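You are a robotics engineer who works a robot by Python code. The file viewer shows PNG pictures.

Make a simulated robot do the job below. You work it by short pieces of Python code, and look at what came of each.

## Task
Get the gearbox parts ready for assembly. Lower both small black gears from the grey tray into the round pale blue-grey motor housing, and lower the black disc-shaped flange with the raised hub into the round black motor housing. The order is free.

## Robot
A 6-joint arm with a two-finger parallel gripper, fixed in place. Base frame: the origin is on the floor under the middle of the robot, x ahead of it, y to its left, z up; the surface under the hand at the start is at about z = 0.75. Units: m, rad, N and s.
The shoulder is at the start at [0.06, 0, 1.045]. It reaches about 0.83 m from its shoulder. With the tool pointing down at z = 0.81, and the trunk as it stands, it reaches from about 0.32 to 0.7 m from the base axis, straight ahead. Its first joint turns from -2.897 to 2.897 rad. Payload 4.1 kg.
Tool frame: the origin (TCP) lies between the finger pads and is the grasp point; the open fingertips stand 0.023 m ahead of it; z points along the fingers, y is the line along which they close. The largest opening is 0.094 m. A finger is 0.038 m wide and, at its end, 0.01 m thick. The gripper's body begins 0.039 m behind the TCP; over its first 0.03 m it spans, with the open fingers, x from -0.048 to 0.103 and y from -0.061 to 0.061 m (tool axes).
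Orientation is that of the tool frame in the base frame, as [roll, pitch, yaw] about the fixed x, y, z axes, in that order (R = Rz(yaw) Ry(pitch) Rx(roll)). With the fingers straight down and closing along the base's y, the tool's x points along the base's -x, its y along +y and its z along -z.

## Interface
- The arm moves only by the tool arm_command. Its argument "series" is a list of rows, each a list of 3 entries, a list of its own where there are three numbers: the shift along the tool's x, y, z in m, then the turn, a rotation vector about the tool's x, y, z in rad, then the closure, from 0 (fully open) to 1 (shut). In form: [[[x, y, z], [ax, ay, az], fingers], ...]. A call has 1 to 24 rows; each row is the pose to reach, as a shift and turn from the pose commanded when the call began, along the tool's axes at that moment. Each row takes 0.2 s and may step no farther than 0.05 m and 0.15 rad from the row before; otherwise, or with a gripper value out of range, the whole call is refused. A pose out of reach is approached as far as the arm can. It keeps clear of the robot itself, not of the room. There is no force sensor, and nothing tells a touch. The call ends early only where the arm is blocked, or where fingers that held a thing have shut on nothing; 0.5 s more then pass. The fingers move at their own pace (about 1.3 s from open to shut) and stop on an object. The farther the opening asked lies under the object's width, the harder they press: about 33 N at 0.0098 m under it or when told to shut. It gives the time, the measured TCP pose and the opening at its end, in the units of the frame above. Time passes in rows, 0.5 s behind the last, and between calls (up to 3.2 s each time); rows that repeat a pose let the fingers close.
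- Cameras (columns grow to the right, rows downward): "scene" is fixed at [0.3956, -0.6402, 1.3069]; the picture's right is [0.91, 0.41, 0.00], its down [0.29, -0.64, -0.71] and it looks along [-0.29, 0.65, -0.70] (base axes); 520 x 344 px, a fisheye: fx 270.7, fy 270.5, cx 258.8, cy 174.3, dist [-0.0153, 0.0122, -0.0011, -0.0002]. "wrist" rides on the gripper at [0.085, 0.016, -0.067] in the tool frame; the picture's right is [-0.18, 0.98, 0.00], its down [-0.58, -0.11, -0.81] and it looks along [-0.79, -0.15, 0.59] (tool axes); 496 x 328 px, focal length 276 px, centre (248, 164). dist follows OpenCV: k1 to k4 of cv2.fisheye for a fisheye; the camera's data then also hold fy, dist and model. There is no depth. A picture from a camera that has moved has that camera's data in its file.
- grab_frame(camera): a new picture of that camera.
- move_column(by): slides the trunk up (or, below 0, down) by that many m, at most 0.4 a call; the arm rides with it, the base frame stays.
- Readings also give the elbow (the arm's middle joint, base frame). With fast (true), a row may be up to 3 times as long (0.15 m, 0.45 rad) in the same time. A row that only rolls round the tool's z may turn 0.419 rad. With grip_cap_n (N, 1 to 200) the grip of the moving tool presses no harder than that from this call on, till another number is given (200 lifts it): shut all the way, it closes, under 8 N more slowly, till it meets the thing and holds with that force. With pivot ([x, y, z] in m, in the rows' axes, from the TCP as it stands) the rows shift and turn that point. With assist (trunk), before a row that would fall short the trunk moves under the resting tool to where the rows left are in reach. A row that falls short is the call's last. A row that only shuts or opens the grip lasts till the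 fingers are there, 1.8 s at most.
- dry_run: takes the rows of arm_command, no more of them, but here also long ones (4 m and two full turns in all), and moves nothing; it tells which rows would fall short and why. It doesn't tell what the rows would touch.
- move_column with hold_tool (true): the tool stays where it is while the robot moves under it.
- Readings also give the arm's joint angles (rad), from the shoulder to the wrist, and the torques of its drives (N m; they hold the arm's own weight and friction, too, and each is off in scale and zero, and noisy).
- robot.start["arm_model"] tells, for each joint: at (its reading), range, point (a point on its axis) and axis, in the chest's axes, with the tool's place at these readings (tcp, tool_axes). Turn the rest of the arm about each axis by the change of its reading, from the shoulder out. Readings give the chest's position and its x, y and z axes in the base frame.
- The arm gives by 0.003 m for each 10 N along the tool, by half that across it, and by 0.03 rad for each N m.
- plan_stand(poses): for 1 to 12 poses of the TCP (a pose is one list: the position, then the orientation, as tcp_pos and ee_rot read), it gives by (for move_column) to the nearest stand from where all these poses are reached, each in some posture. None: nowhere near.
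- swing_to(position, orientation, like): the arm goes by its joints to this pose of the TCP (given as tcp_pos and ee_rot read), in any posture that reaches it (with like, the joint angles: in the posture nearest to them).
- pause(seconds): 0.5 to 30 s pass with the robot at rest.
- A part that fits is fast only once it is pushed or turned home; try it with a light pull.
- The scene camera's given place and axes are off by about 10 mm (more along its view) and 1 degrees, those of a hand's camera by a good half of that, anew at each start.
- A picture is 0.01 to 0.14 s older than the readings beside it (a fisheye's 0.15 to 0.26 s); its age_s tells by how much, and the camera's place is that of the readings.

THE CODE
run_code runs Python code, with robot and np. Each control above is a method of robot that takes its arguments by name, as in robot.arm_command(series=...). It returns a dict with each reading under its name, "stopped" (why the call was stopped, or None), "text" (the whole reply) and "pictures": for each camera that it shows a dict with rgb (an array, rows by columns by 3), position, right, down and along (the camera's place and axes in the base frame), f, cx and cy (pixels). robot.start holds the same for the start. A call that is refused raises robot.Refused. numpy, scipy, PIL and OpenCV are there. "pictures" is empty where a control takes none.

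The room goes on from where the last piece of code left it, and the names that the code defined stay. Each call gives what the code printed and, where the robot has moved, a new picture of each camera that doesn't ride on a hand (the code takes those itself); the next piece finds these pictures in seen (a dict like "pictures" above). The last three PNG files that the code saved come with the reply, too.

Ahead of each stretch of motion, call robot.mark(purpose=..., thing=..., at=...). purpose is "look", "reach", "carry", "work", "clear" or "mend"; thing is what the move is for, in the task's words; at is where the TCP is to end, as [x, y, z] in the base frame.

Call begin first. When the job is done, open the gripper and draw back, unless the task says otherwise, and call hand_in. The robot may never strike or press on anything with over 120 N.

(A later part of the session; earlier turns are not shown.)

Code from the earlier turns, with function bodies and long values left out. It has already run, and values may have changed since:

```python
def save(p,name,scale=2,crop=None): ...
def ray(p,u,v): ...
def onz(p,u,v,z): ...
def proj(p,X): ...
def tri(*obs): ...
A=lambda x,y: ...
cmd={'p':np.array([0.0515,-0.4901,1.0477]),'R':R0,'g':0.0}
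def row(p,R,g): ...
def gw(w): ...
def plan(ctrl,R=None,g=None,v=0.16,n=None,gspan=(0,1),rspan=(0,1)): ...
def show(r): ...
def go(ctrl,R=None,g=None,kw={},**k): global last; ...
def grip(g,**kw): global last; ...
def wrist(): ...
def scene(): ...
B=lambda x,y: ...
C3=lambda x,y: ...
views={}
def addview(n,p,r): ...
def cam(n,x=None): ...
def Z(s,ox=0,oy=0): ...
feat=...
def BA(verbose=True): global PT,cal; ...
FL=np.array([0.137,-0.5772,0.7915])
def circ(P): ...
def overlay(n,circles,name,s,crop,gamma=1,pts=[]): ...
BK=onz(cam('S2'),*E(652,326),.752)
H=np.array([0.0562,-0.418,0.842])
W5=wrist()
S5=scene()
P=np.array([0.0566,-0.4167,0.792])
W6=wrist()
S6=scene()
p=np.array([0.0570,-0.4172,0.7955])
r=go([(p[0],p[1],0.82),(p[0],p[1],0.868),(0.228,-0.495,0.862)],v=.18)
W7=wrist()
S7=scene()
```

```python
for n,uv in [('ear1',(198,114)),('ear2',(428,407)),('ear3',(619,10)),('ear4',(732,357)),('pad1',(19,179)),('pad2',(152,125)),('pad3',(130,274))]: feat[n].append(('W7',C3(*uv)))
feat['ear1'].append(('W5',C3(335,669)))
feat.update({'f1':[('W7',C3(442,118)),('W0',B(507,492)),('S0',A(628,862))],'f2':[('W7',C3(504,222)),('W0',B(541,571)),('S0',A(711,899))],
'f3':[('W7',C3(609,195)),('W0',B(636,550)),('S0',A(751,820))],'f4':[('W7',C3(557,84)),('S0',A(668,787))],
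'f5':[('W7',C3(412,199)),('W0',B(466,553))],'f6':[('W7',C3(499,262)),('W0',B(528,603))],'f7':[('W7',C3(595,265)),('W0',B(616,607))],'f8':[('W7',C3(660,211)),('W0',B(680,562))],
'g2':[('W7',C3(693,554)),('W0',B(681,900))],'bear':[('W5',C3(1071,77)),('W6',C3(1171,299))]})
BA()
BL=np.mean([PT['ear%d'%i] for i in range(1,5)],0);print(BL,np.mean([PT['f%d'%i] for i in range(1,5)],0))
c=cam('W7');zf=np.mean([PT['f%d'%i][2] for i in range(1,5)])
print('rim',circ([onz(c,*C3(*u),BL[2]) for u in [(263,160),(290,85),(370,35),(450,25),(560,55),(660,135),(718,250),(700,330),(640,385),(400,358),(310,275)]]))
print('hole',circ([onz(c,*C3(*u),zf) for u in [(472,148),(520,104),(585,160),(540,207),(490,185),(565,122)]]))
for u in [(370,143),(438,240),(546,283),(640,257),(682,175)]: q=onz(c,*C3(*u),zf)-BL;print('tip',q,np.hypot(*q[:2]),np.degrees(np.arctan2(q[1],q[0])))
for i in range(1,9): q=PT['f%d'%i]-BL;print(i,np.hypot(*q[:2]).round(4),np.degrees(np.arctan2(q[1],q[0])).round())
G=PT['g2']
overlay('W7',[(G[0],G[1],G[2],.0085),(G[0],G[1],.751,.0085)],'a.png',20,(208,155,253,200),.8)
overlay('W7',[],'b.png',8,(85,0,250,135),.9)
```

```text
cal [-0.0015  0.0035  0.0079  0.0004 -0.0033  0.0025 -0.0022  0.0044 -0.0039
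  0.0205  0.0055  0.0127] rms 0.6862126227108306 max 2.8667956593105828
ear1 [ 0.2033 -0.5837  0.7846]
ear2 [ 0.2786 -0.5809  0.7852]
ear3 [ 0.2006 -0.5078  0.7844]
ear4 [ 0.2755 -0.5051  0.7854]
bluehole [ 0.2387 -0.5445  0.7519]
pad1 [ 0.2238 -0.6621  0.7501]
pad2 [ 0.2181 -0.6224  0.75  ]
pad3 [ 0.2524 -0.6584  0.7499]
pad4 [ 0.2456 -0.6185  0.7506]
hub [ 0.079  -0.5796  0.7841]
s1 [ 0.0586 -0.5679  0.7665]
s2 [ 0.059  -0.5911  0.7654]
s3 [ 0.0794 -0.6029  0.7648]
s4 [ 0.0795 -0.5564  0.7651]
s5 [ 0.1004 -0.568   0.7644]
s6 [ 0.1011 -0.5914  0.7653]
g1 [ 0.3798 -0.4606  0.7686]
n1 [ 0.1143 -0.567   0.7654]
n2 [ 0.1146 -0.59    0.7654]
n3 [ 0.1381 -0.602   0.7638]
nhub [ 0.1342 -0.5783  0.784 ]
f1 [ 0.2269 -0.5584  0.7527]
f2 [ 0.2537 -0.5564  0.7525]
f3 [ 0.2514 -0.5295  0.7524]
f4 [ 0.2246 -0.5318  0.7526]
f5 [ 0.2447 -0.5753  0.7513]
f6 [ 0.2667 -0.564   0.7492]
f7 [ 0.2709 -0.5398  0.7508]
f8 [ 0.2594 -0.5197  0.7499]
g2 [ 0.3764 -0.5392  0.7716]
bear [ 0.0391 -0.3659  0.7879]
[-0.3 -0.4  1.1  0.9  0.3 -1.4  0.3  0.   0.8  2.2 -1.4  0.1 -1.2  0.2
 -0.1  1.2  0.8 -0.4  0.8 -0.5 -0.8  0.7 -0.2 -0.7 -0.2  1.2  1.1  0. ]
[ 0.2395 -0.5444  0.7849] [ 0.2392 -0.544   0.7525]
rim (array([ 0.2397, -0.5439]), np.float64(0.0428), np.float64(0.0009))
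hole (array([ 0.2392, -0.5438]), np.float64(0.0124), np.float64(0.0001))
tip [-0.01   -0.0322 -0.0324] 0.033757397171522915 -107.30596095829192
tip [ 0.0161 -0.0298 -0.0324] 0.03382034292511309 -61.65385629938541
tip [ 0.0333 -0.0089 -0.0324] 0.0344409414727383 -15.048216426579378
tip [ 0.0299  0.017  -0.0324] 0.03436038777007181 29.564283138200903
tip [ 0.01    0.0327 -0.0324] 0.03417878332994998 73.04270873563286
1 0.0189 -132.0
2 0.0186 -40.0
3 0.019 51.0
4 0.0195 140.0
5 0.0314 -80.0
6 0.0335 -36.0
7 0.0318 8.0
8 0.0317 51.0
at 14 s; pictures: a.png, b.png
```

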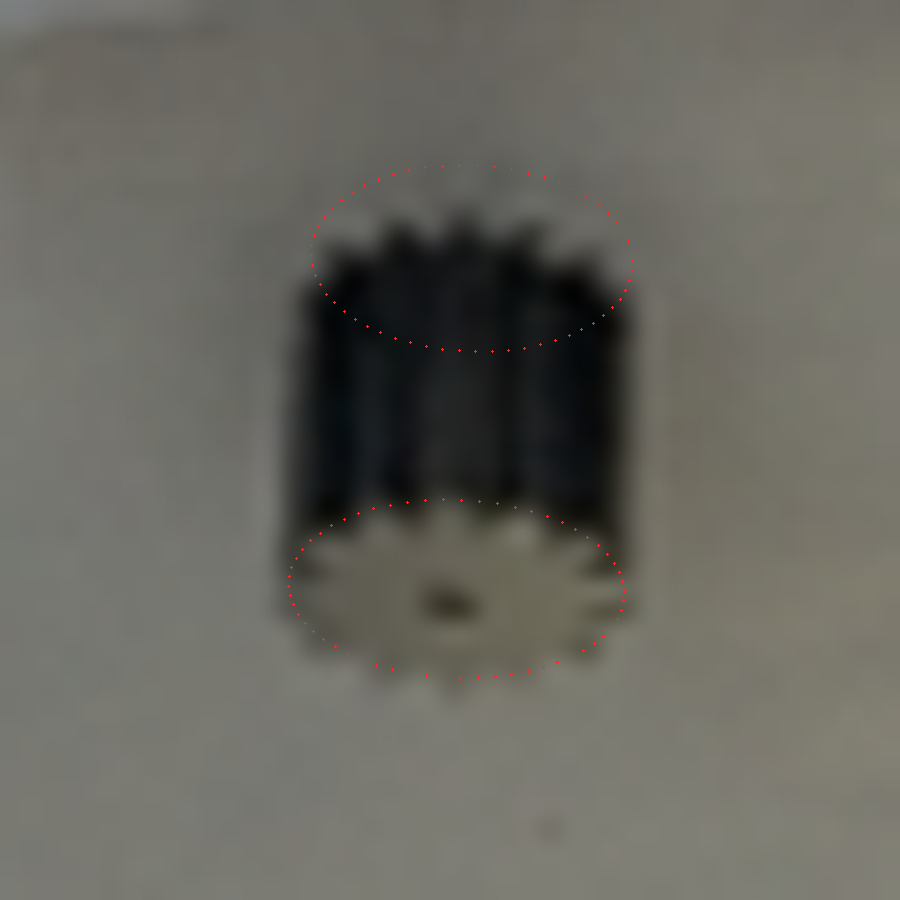

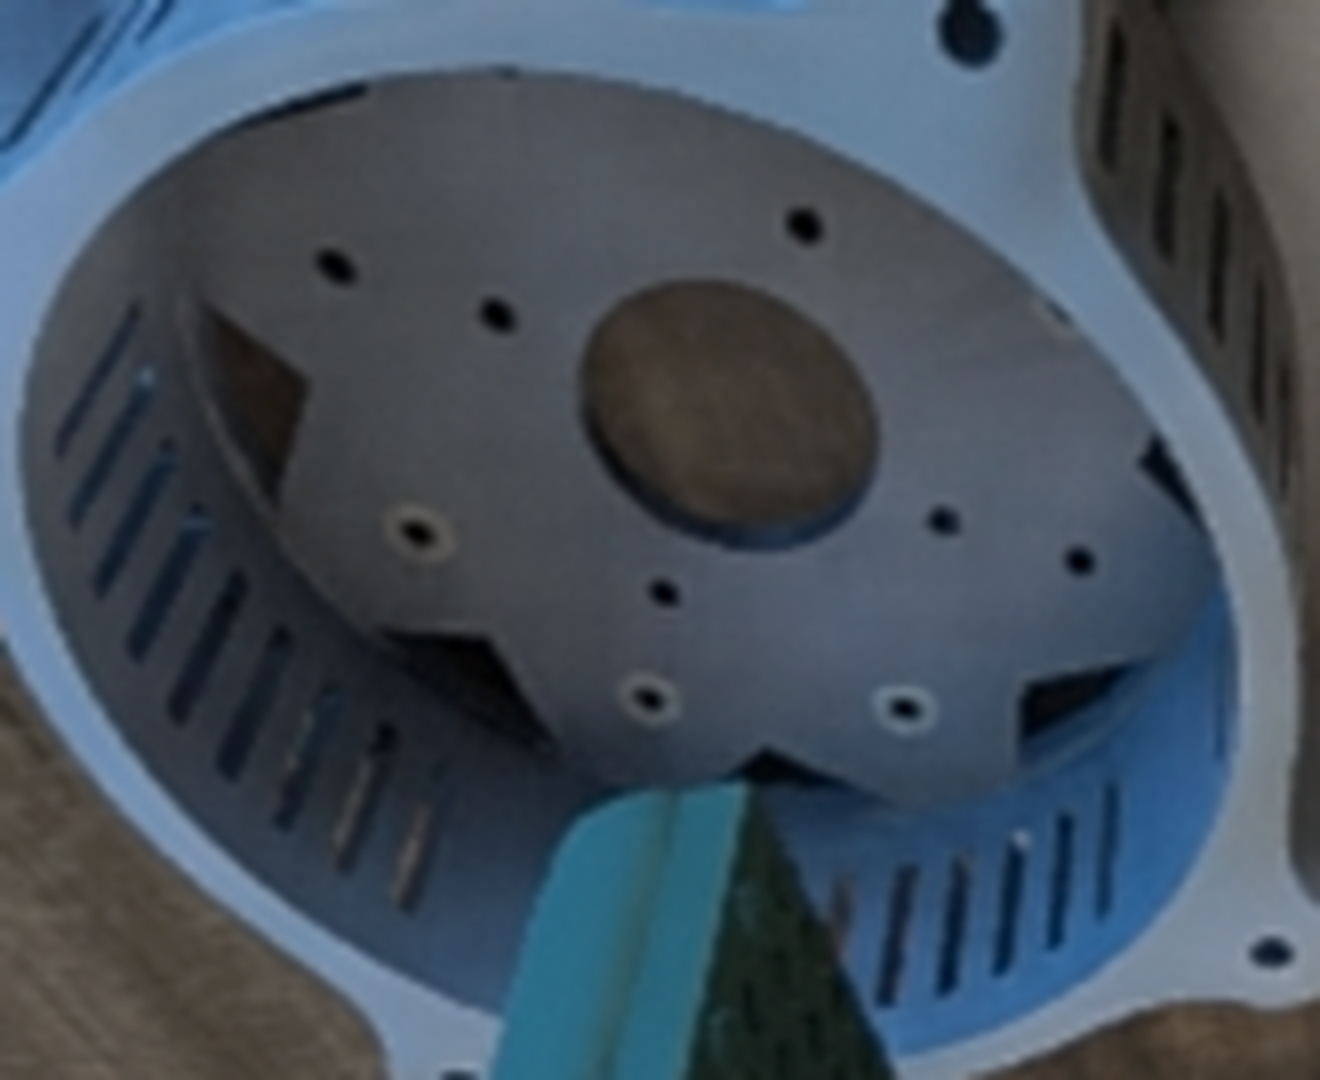

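```python
V=views['W7'];c=cam('W7')
for u in [(868,243),(950,243),(980,350),(1006,362),(1075,595),(925,618),(1097,600)]:
    o,d=ray(c,*C3(*u));o=V['R'].inv().apply(o-V['T']);d=V['R'].inv().apply(d);q=o+d*(0.019-o[0])/d[0];print(u,'thick',round(q[1]-V['w']/2,4),'z',round(q[2],4))
T2=np.array([PT['g2'][0]-0.011,PT['g2'][1],0.781])
robot.mark(purpose='reach',thing='small black gear',at=T2.tolist())
ctrl=[(T2[0]-0.01,T2[1]+.003,0.862),(T2[0],T2[1],0.815)]
print(robot.dry_run(series=plan(ctrl+[T2])[0])['text'])
r=go(ctrl,g=gw(0.035),v=.16)
W8=wrist();S8=scene();addview('W8',W8,r);addview('S8',S8,r)
overlay('W8',[(G[0],G[1],G[2],.009),(G[0],G[1],.753,.009)],'a.png',3,(0,0,496,328),.8)
overlay('S8',[(BK[0],BK[1],.7855,.042)],'b.png',14,(135,205,205,270),.6)
```

```text
(868, 243) thick 0.0018 z 0.0231
(950, 243) thick 0.0111 z 0.0208
(980, 350) thick 0.0116 z 0.0031
(1006, 362) thick 0.0138 z 0.001
(1075, 595) thick 0.0145 z -0.0259
(925, 618) thick 0.0023 z -0.0269
(1097, 600) thick 0.0161 z -0.0265
every row is in reach
stopped None t 15.9 tcp [0.3662, -0.5401, 0.8142] rot [3.139, -0.003, 3.141] w 0.0348 
 q [1.054, 1.225, 0.0, 0.831, -0.003, 1.089, -1.052] tau [-0.72, -21.85, 0.13, -7.42, 0.17, 0.05, 0.06] chest [0.0007, -0.0005, 1.0444]
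at 16 s; pictures: scene, a.png, b.png
```

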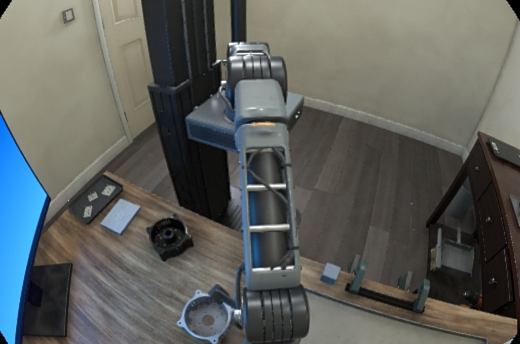

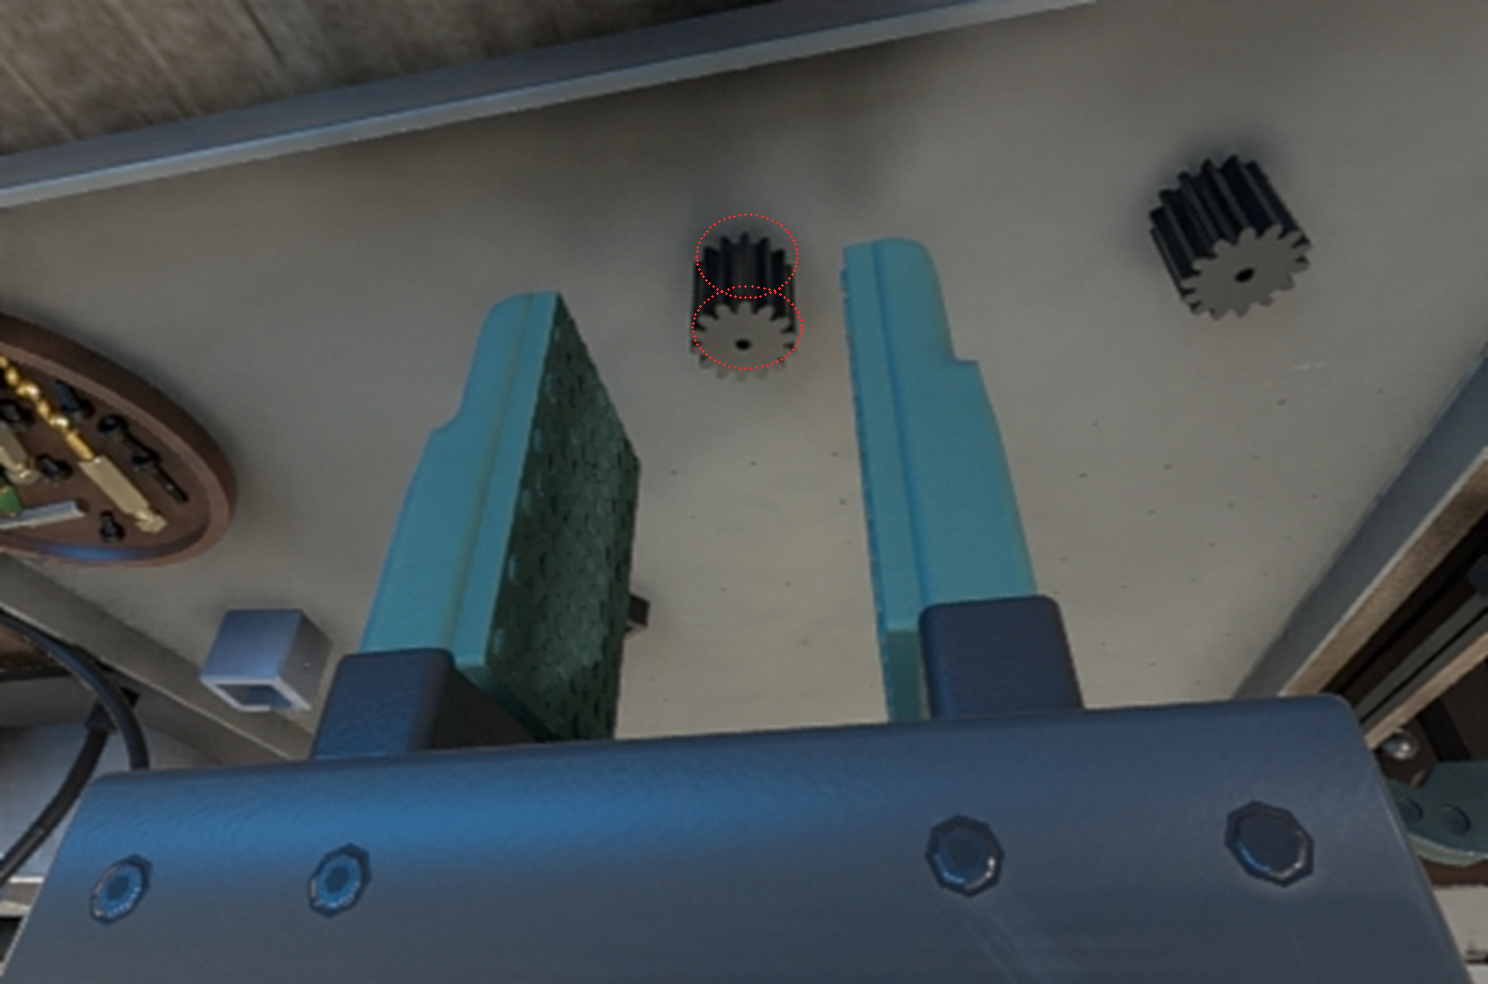

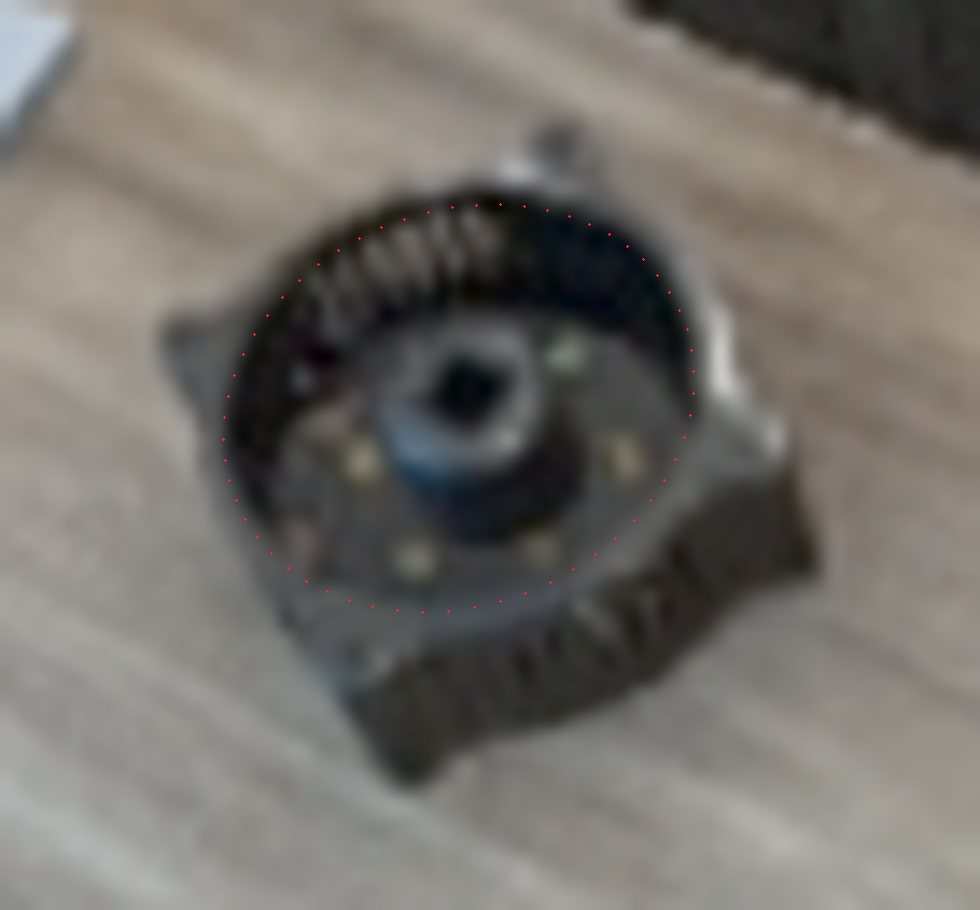

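```python
feat['g2']=[('W7',Z(20,208,155)(452,605)),('W0',B(681,900)),('W8',C3(743,344))];feat['g1'].append(('W8',C3(1245,274)))
BA(False);print(PT['g1'],PT['g2']);G=PT['g2'];G1=PT['g1']
BL=np.mean([PT['ear%d'%i] for i in range(1,5)],0);print(BL,np.mean([PT['f%d'%i] for i in range(1,5)],0))
c=cam('W8')
print('tray rim',onz(c,*C3(600,85),.765))
overlay('W8',[(g[0],g[1],z,.009) for g in(G,G1) for z in (g[2],.753)],'a.png',6,(215,35,450,140),.8)
```

```text
cal [-0.0015  0.0035  0.008   0.0006 -0.0037  0.0026 -0.0023  0.0042 -0.0034
  0.0206  0.0048  0.0123] rms 0.7026165663337874 max 2.854397129555821
[ 0.3804 -0.461   0.7705] [ 0.3822 -0.5411  0.7685]
[ 0.2396 -0.5444  0.7849] [ 0.2393 -0.5441  0.7524]
tray rim [ 0.3359 -0.5517  0.765 ]
at 16 s; pictures: a.png
```

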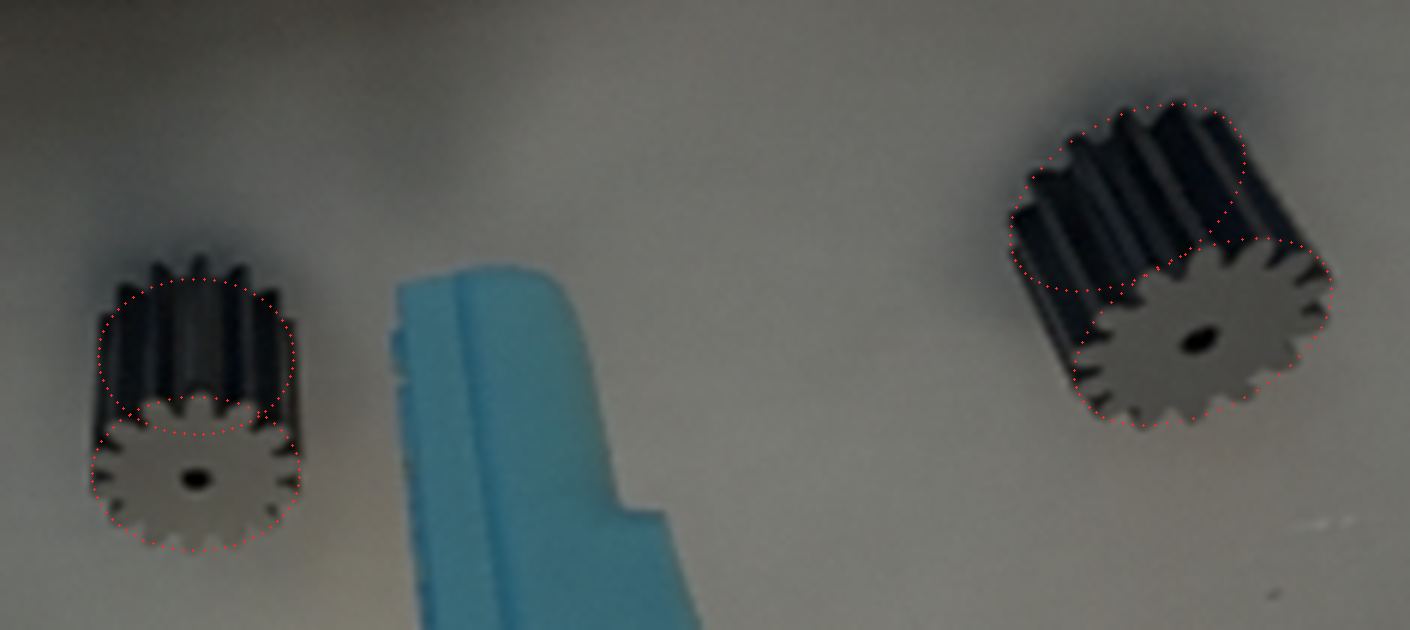

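```python
G=onz(cam('W8'),*C3(743,344),.7703);print(G)
T2=np.array([G[0]-0.0112,G[1]+0.0007,0.7822])
robot.mark(purpose='reach',thing='small black gear',at=T2.tolist())
r=go([(T2[0],T2[1],0.80),T2],v=.07)
W9=wrist();addview('W9',W9,r)
overlay('W9',[(G[0],G[1],z,.009) for z in (G[2],.7525)],'a.png',3,(0,0,496,328),.8)
```

```text
[ 0.3806 -0.5408  0.7703]
stopped None t 17.1 tcp [0.3691, -0.5409, 0.7809] rot [3.139, -0.003, 3.141] w 0.0348 
 q [1.051, 1.314, 0.0, 0.761, -0.003, 1.07, -1.049] tau [-0.78, -21.63, -0.07, -7.69, 0.21, 0.26, 0.04] chest [0.0007, -0.0006, 1.0444]
at 17 s; pictures: scene, a.png
```

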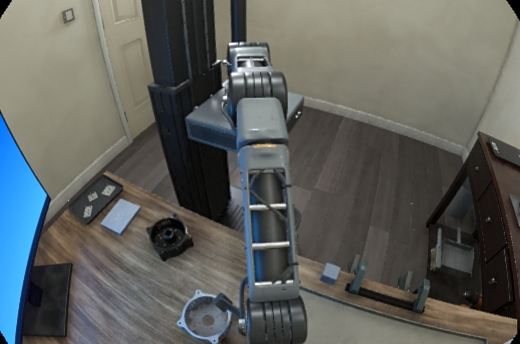

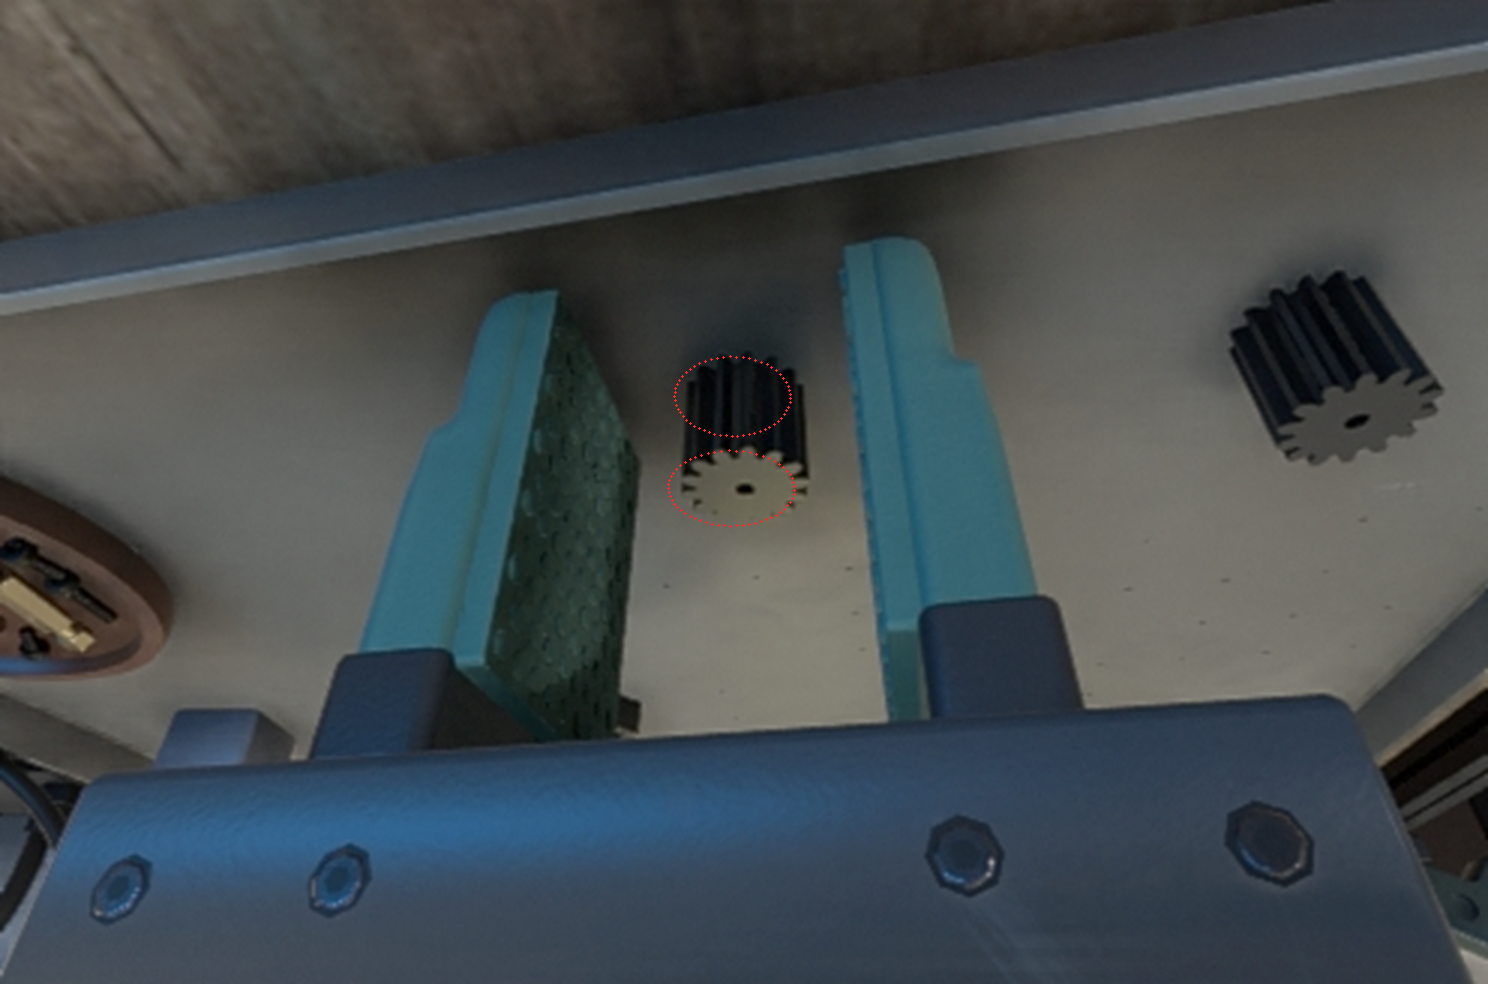

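```python
r=grip(1.0,grip_cap_n=18)
W10=wrist();addview('W10',W10,r)
overlay('W10',[],'a.png',6,(160,60,340,200),.7)
```

```text
stopped None t 18.6 tcp [0.3692, -0.5411, 0.7813] rot [3.139, -0.003, 3.141] w 0.0171 
 q [1.051, 1.316, 0.0, 0.756, -0.003, 1.072, -1.049] tau [-0.42, -20.68, -0.11, -7.91, 0.13, 0.21, 0.03] chest [0.0007, -0.0005, 1.0444]
at 19 s; pictures: scene, a.png
```

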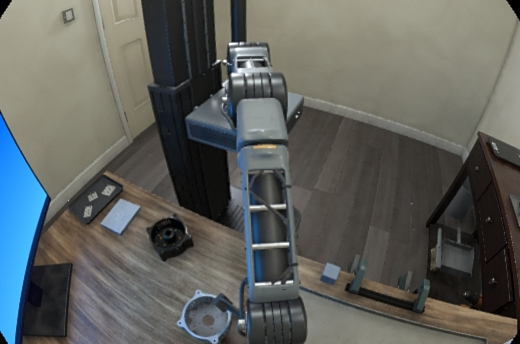

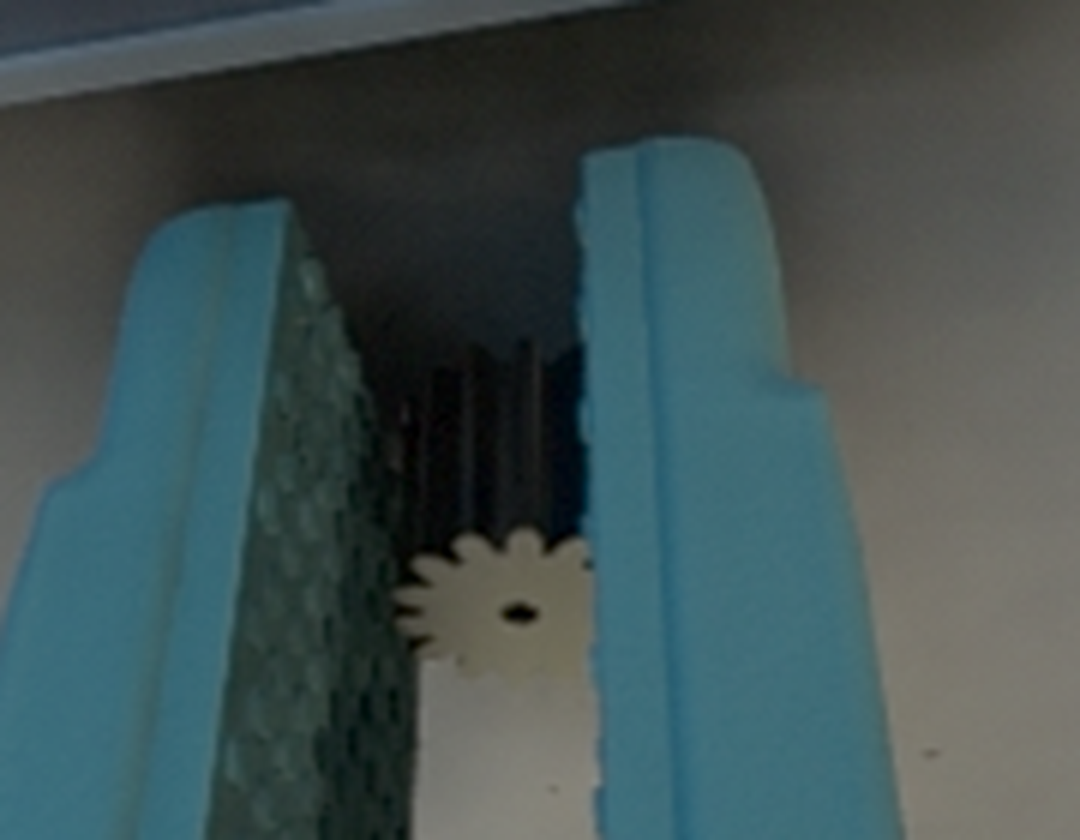

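```python
print(onz(cam('W10'),*Z(6,160,60)(519,613),.7703)-views['W10']['T'])
D2=np.array([0.2490,-0.5440,0.782])
robot.mark(purpose='carry',thing='small black gear',at=D2.tolist())
r=go([(T2[0],T2[1],0.85),(D2[0],D2[1],0.86),(D2[0],D2[1],0.828)],v=.15)
W11=wrist();S11=scene();addview('W11',W11,r);addview('S11',S11,r)
overlay('W11',[(BL[0],BL[1],BL[2],.0428),(BL[0],BL[1],.7525,.0124)],'a.png',3,(0,0,496,328),.8,pts=[PT['ear%d'%i] for i in range(1,5)])
```

```text
[ 0.0112  0.0014 -0.011 ]
stopped None t 20.8 tcp [0.2489, -0.5453, 0.8269] rot [3.141, -0.001, 3.141] w 0.0171 
 q [1.236, 1.023, 0.0, 1.189, -0.002, 0.93, -1.236] tau [-1.01, -20.37, -0.47, -7.11, 0.18, 0.0, 0.06] chest [0.0006, -0.0005, 1.0444]
at 21 s; pictures: scene, a.png
```

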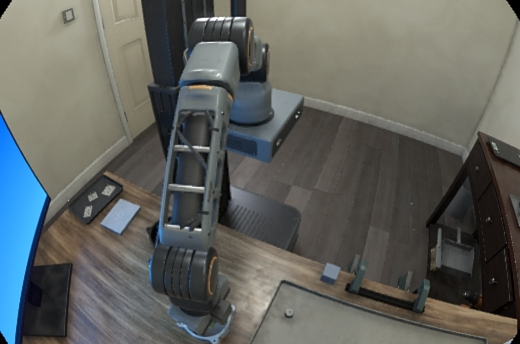

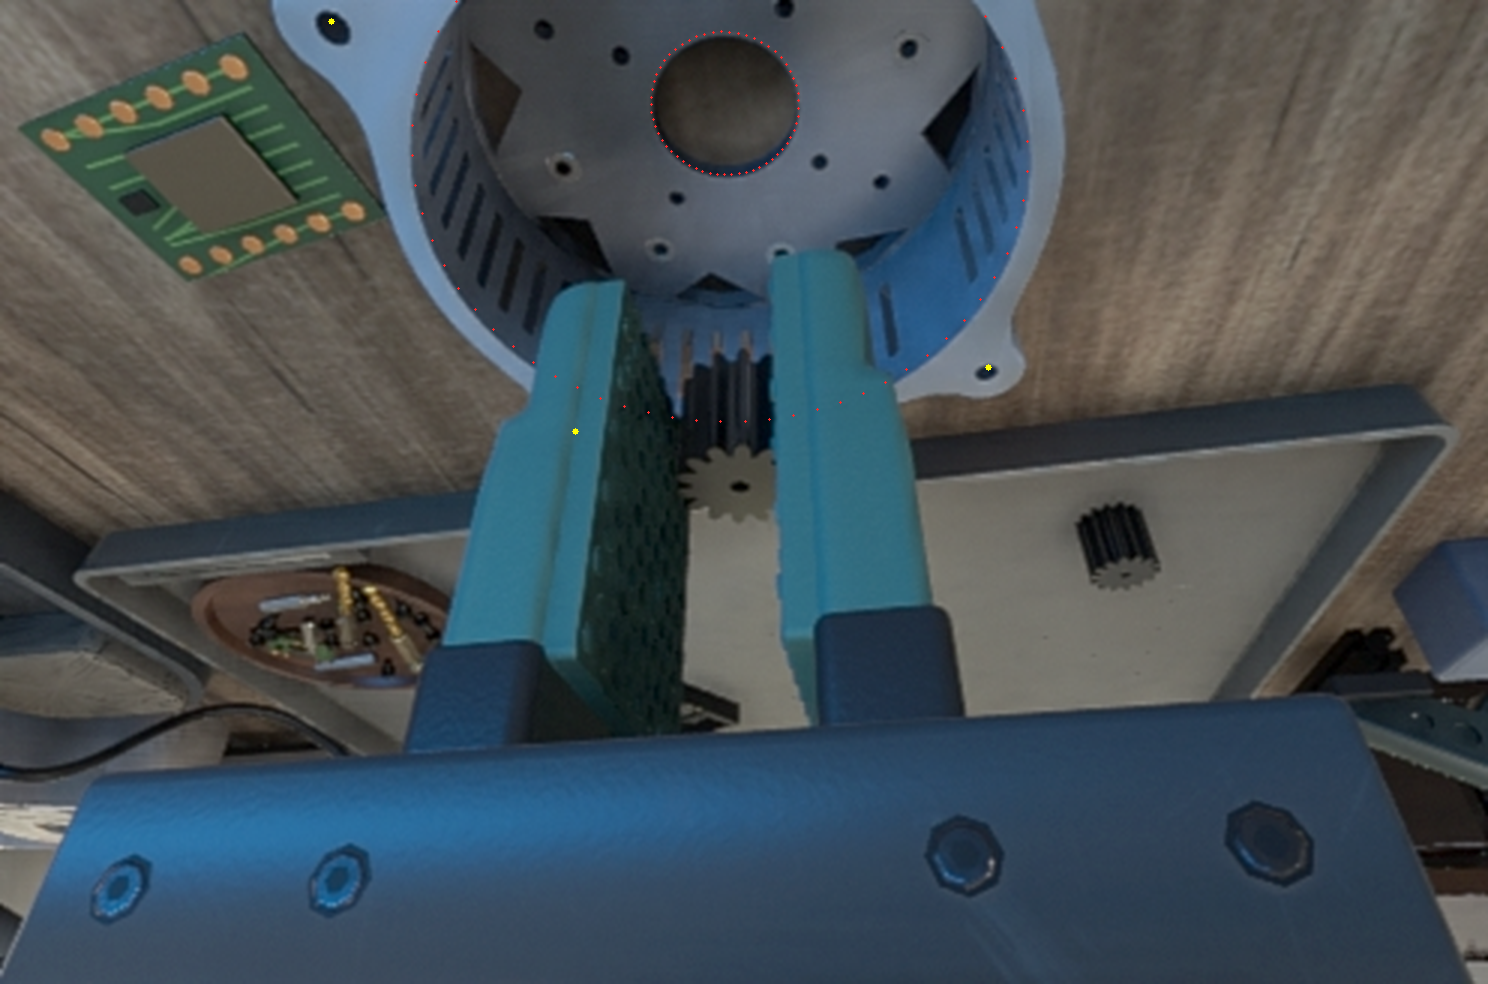

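```python
D2=np.array([0.2497,-0.5438,0.7817])
robot.mark(purpose='carry',thing='small black gear',at=D2.tolist())
r=go([D2],v=.055)
W12=wrist();addview('W12',W12,r)
overlay('W12',[(BL[0],BL[1],BL[2],.0428),(BL[0],BL[1],.7525,.0124)],'a.png',3,(0,0,496,328),.7,pts=[PT['ear%d'%i] for i in range(1,5)])
```

```text
stopped None t 22.4 tcp [0.2493, -0.5442, 0.7825] rot [3.141, -0.001, 3.141] w 0.0171 
 q [1.234, 1.117, 0.0, 1.159, -0.002, 0.866, -1.234] tau [-0.69, -18.91, 0.03, -6.04, 0.16, 0.06, 0.12] chest [0.0006, -0.0004, 1.0445]
at 22 s; pictures: scene, a.png
```

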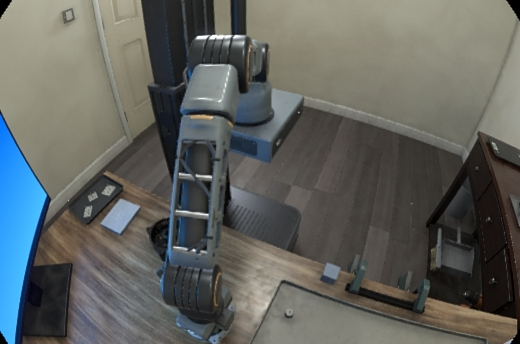

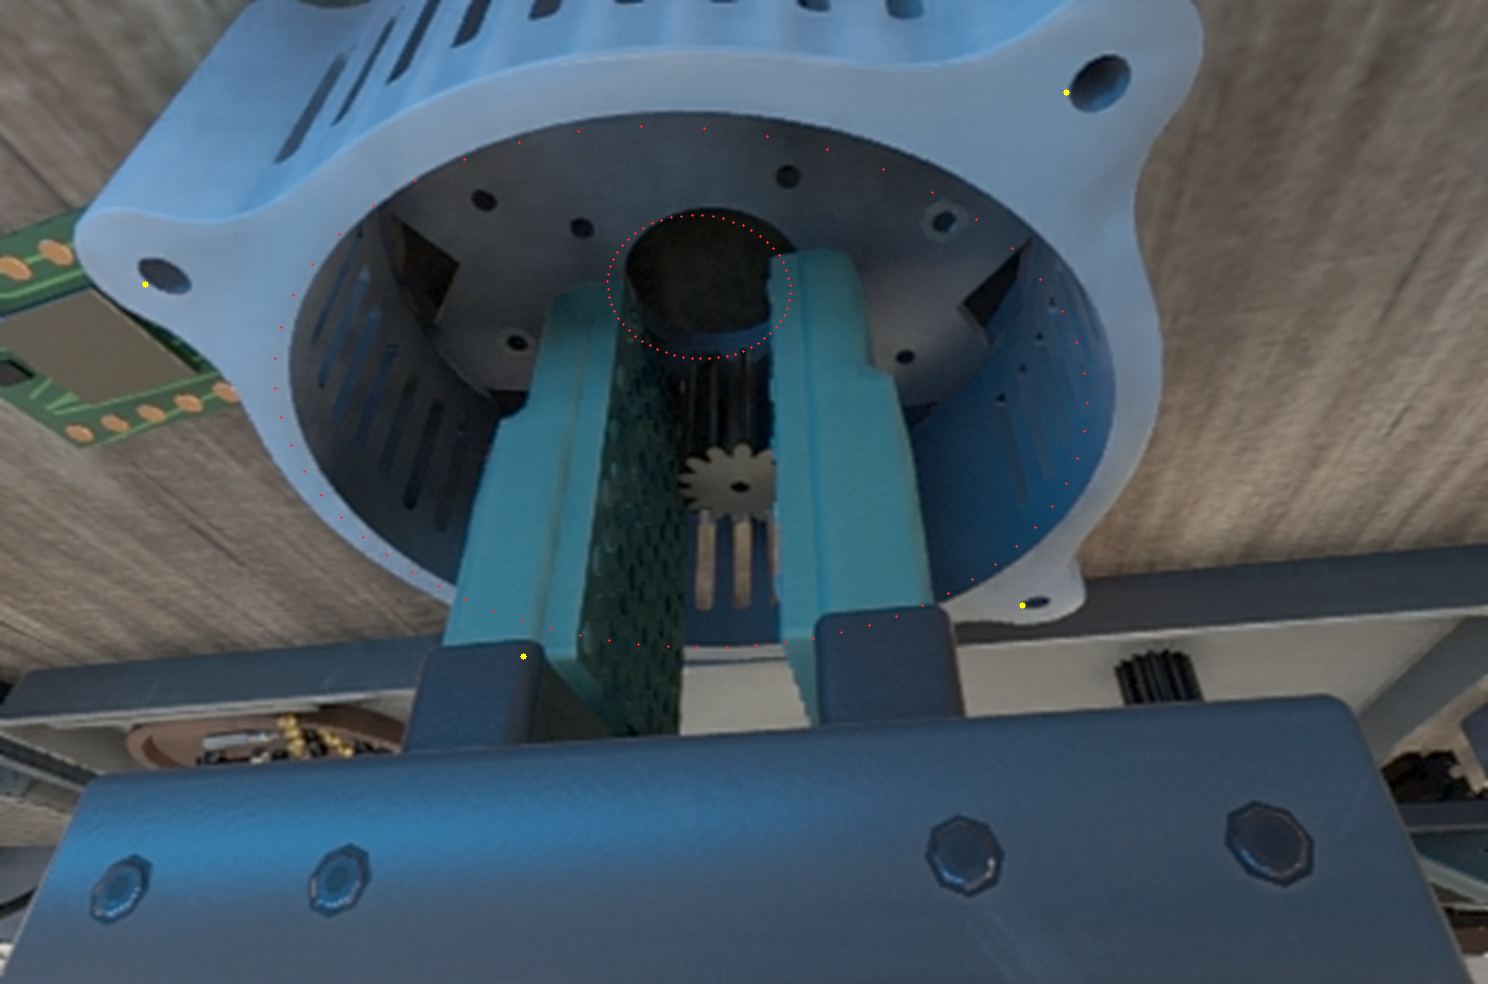

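```python
robot.mark(purpose='clear',thing='small black gear',at=D2.tolist())
r=grip(gw(0.0245))
assert r['width']>0.021
W13=wrist();addview('W13',W13,r)
T1=np.array([G1[0]+0.0108,G1[1]+0.0015,0.7822])
robot.mark(purpose='reach',thing='second small black gear',at=T1.tolist())
r=go([(D2[0],D2[1],0.80),(D2[0],D2[1],0.85),(T1[0],T1[1],0.855),(T1[0],T1[1],0.815)],g=gw(0.035),gspan=(.35,.8),v=.15)
W14=wrist();S14=scene();addview('W14',W14,r);addview('S14',S14,r)
overlay('W13',[],'c.png',2,(0,0,496,328),.7)
overlay('W14',[(G1[0],G1[1],z,.009) for z in (G1[2],.7525)],'a.png',3,(0,0,496,328),.8)
overlay('S14',[],'b.png',12,(170,280,245,344),.8)
```

```text
stopped None t 23.2 tcp [0.2495, -0.5433, 0.7808] rot [3.141, -0.001, 3.141] w 0.0242 
 q [1.234, 1.119, 0.0, 1.157, -0.002, 0.866, -1.234] tau [-0.13, -20.19, 0.06, -6.81, 0.17, 0.08, 0.1] chest [0.0007, -0.0005, 1.0444]
stopped None t 26.1 tcp [0.3917, -0.4597, 0.8148] rot [-3.136, -0.001, 3.139] w 0.0334 
 q [0.944, 1.016, 0.0, 1.25, -0.005, 0.874, -0.941] tau [-0.52, -19.67, -0.4, -6.18, 0.22, 0.07, 0.06] chest [0.0006, -0.0004, 1.0444]
at 26 s; pictures: scene, c.png, a.png, b.png
```

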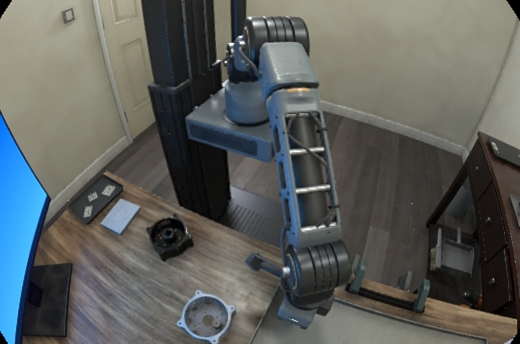

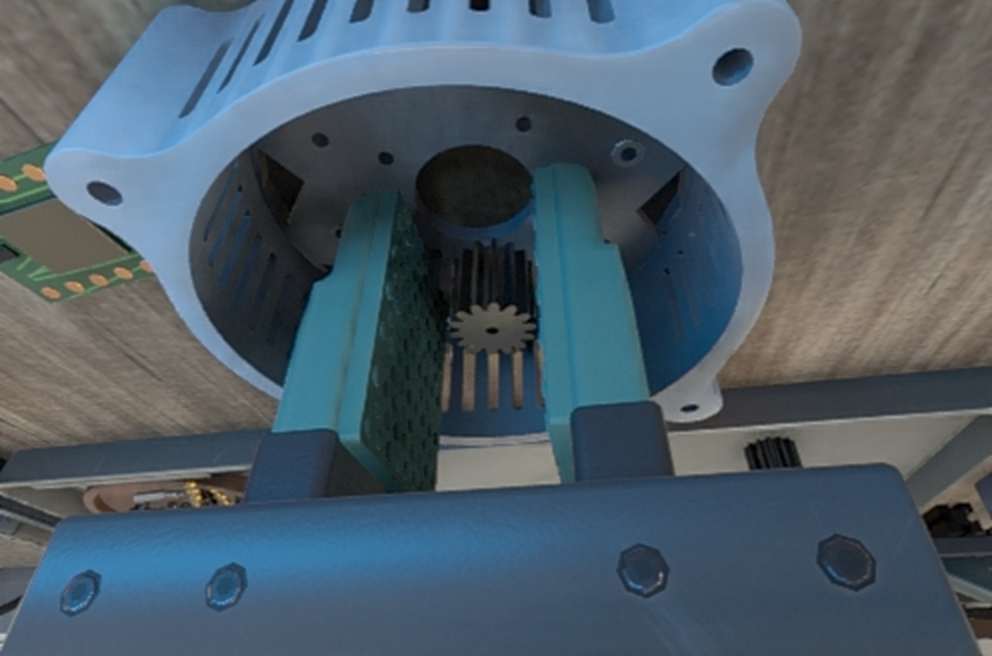

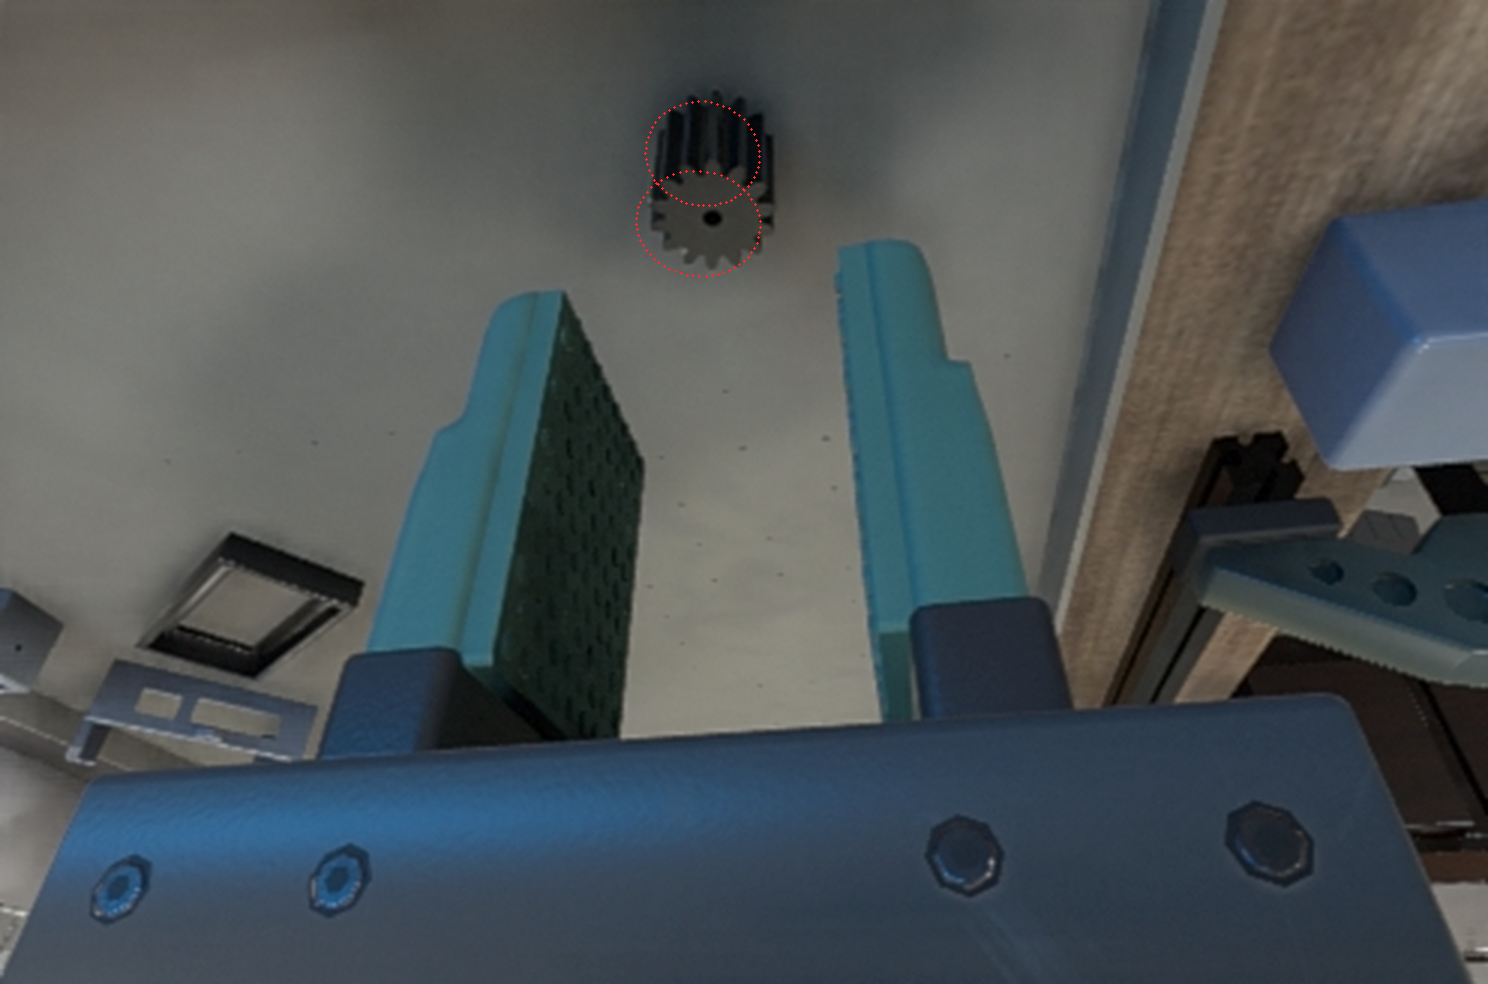

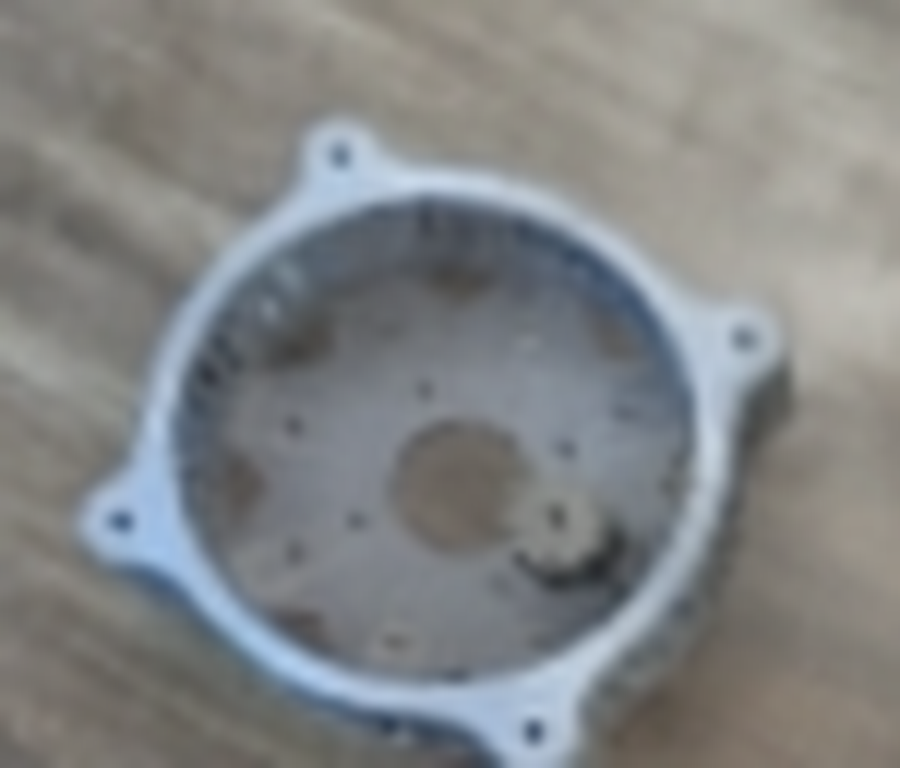

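```python
G1n=onz(cam('W14'),*C3(712,218),.7703);print(G1n)
T1=np.array([G1n[0]+0.0107,G1n[1]+0.0003,0.7818])
robot.mark(purpose='reach',thing='second small black gear',at=T1.tolist())
r=go([T1],v=.07)
W15=wrist();addview('W15',W15,r)
overlay('W15',[(G1n[0],G1n[1],z,.009) for z in (G1n[2],.7525)],'a.png',3,(0,0,496,328),.8)
```

```text
[ 0.3794 -0.4588  0.7703]
stopped None t 27.2 tcp [0.3908, -0.459, 0.7813] rot [-3.138, -0.001, 3.139] w 0.0334 
 q [0.944, 1.084, 0.0, 1.23, -0.005, 0.826, -0.939] tau [-1.16, -20.08, 0.06, -6.7, 0.14, 0.03, 0.01] chest [0.0007, -0.0005, 1.0444]
at 27 s; pictures: scene, a.png
```

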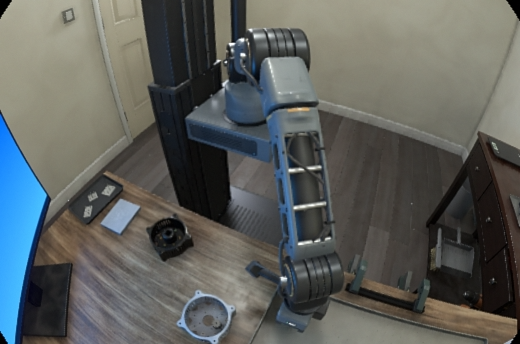

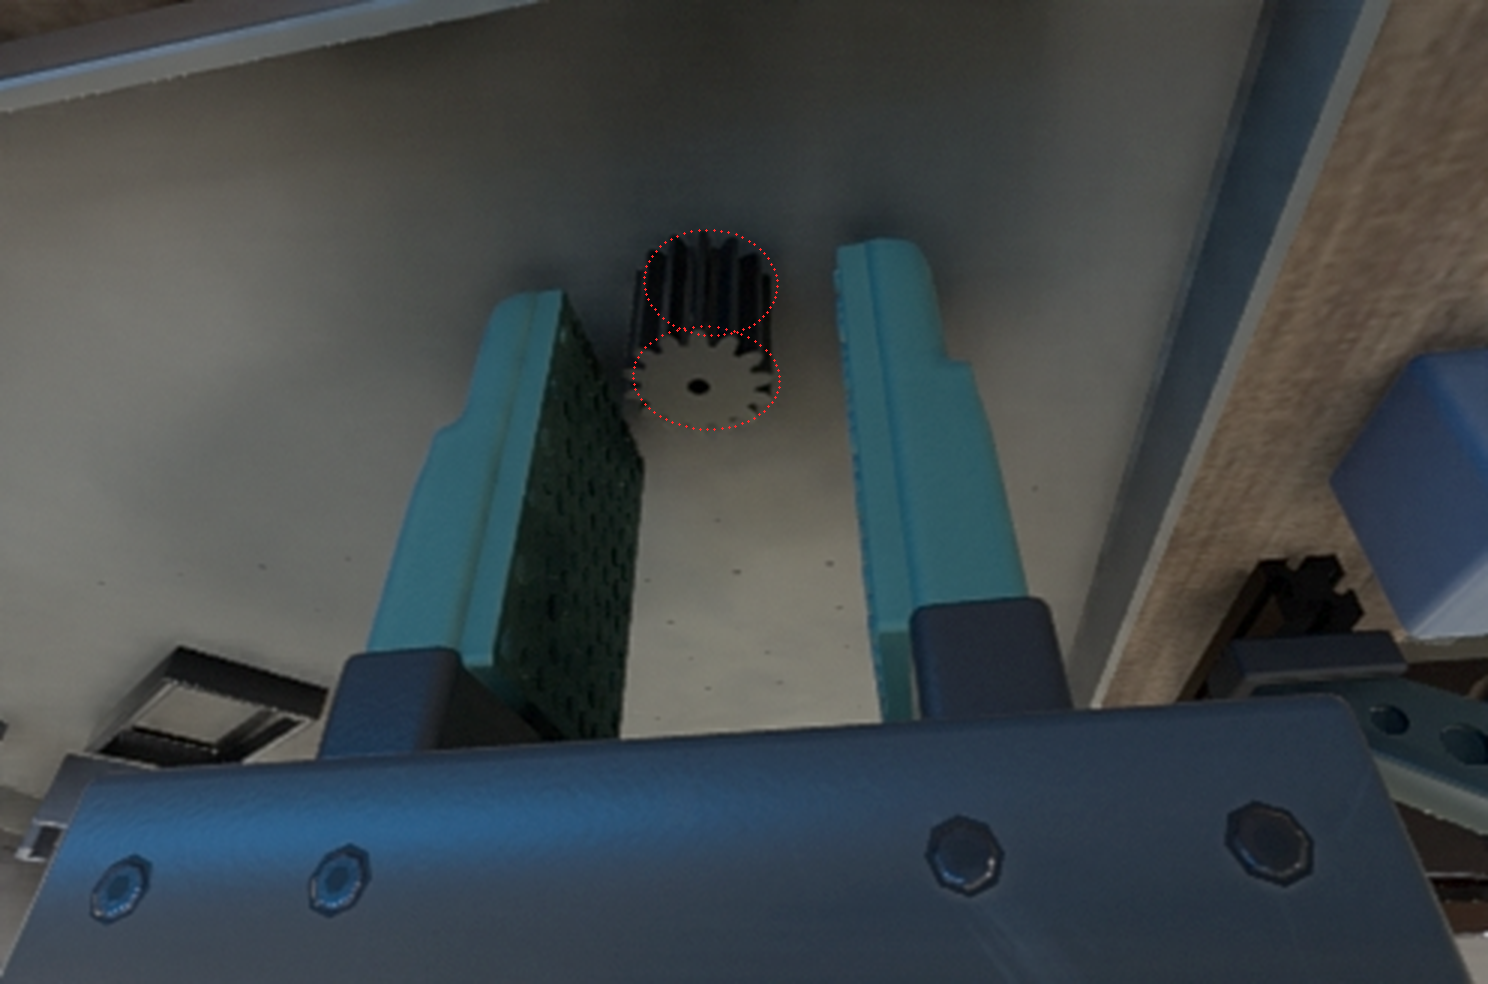

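```python
r=grip(1.0,grip_cap_n=18);zpick=r['tcp_pos'][2]
assert 0.015<r['width']<0.019
D1=np.array([0.2292,-0.5432,0.7822])
robot.mark(purpose='carry',thing='second small black gear',at=D1.tolist())
r=go([(T1[0],T1[1],0.85),(D1[0],D1[1],0.86),(D1[0],D1[1],0.828)],v=.15)
W16=wrist();addview('W16',W16,r)
overlay('W16',[(BL[0],BL[1],BL[2],.0428),(BL[0],BL[1],.7525,.0124)],'a.png',3,(0,0,496,328),.8,pts=[PT['ear%d'%i] for i in range(1,5)])
```

```text
stopped None t 28.4 tcp [0.3908, -0.4592, 0.7814] rot [-3.138, -0.001, 3.139] w 0.0171 
 q [0.944, 1.084, 0.0, 1.23, -0.005, 0.826, -0.941] tau [-0.69, -19.75, -0.17, -6.54, 0.12, 0.24, 0.06] chest [0.0007, -0.0005, 1.0444]
stopped None t 31.1 tcp [0.2292, -0.5434, 0.8269] rot [-3.14, -0.001, 3.141] w 0.0171 
 q [1.269, 0.997, 0.0, 1.241, -0.002, 0.902, -1.269] tau [-0.78, -19.13, -0.29, -6.95, 0.14, 0.0, 0.05] chest [0.0006, -0.0005, 1.0444]
at 31 s; pictures: scene, a.png
```

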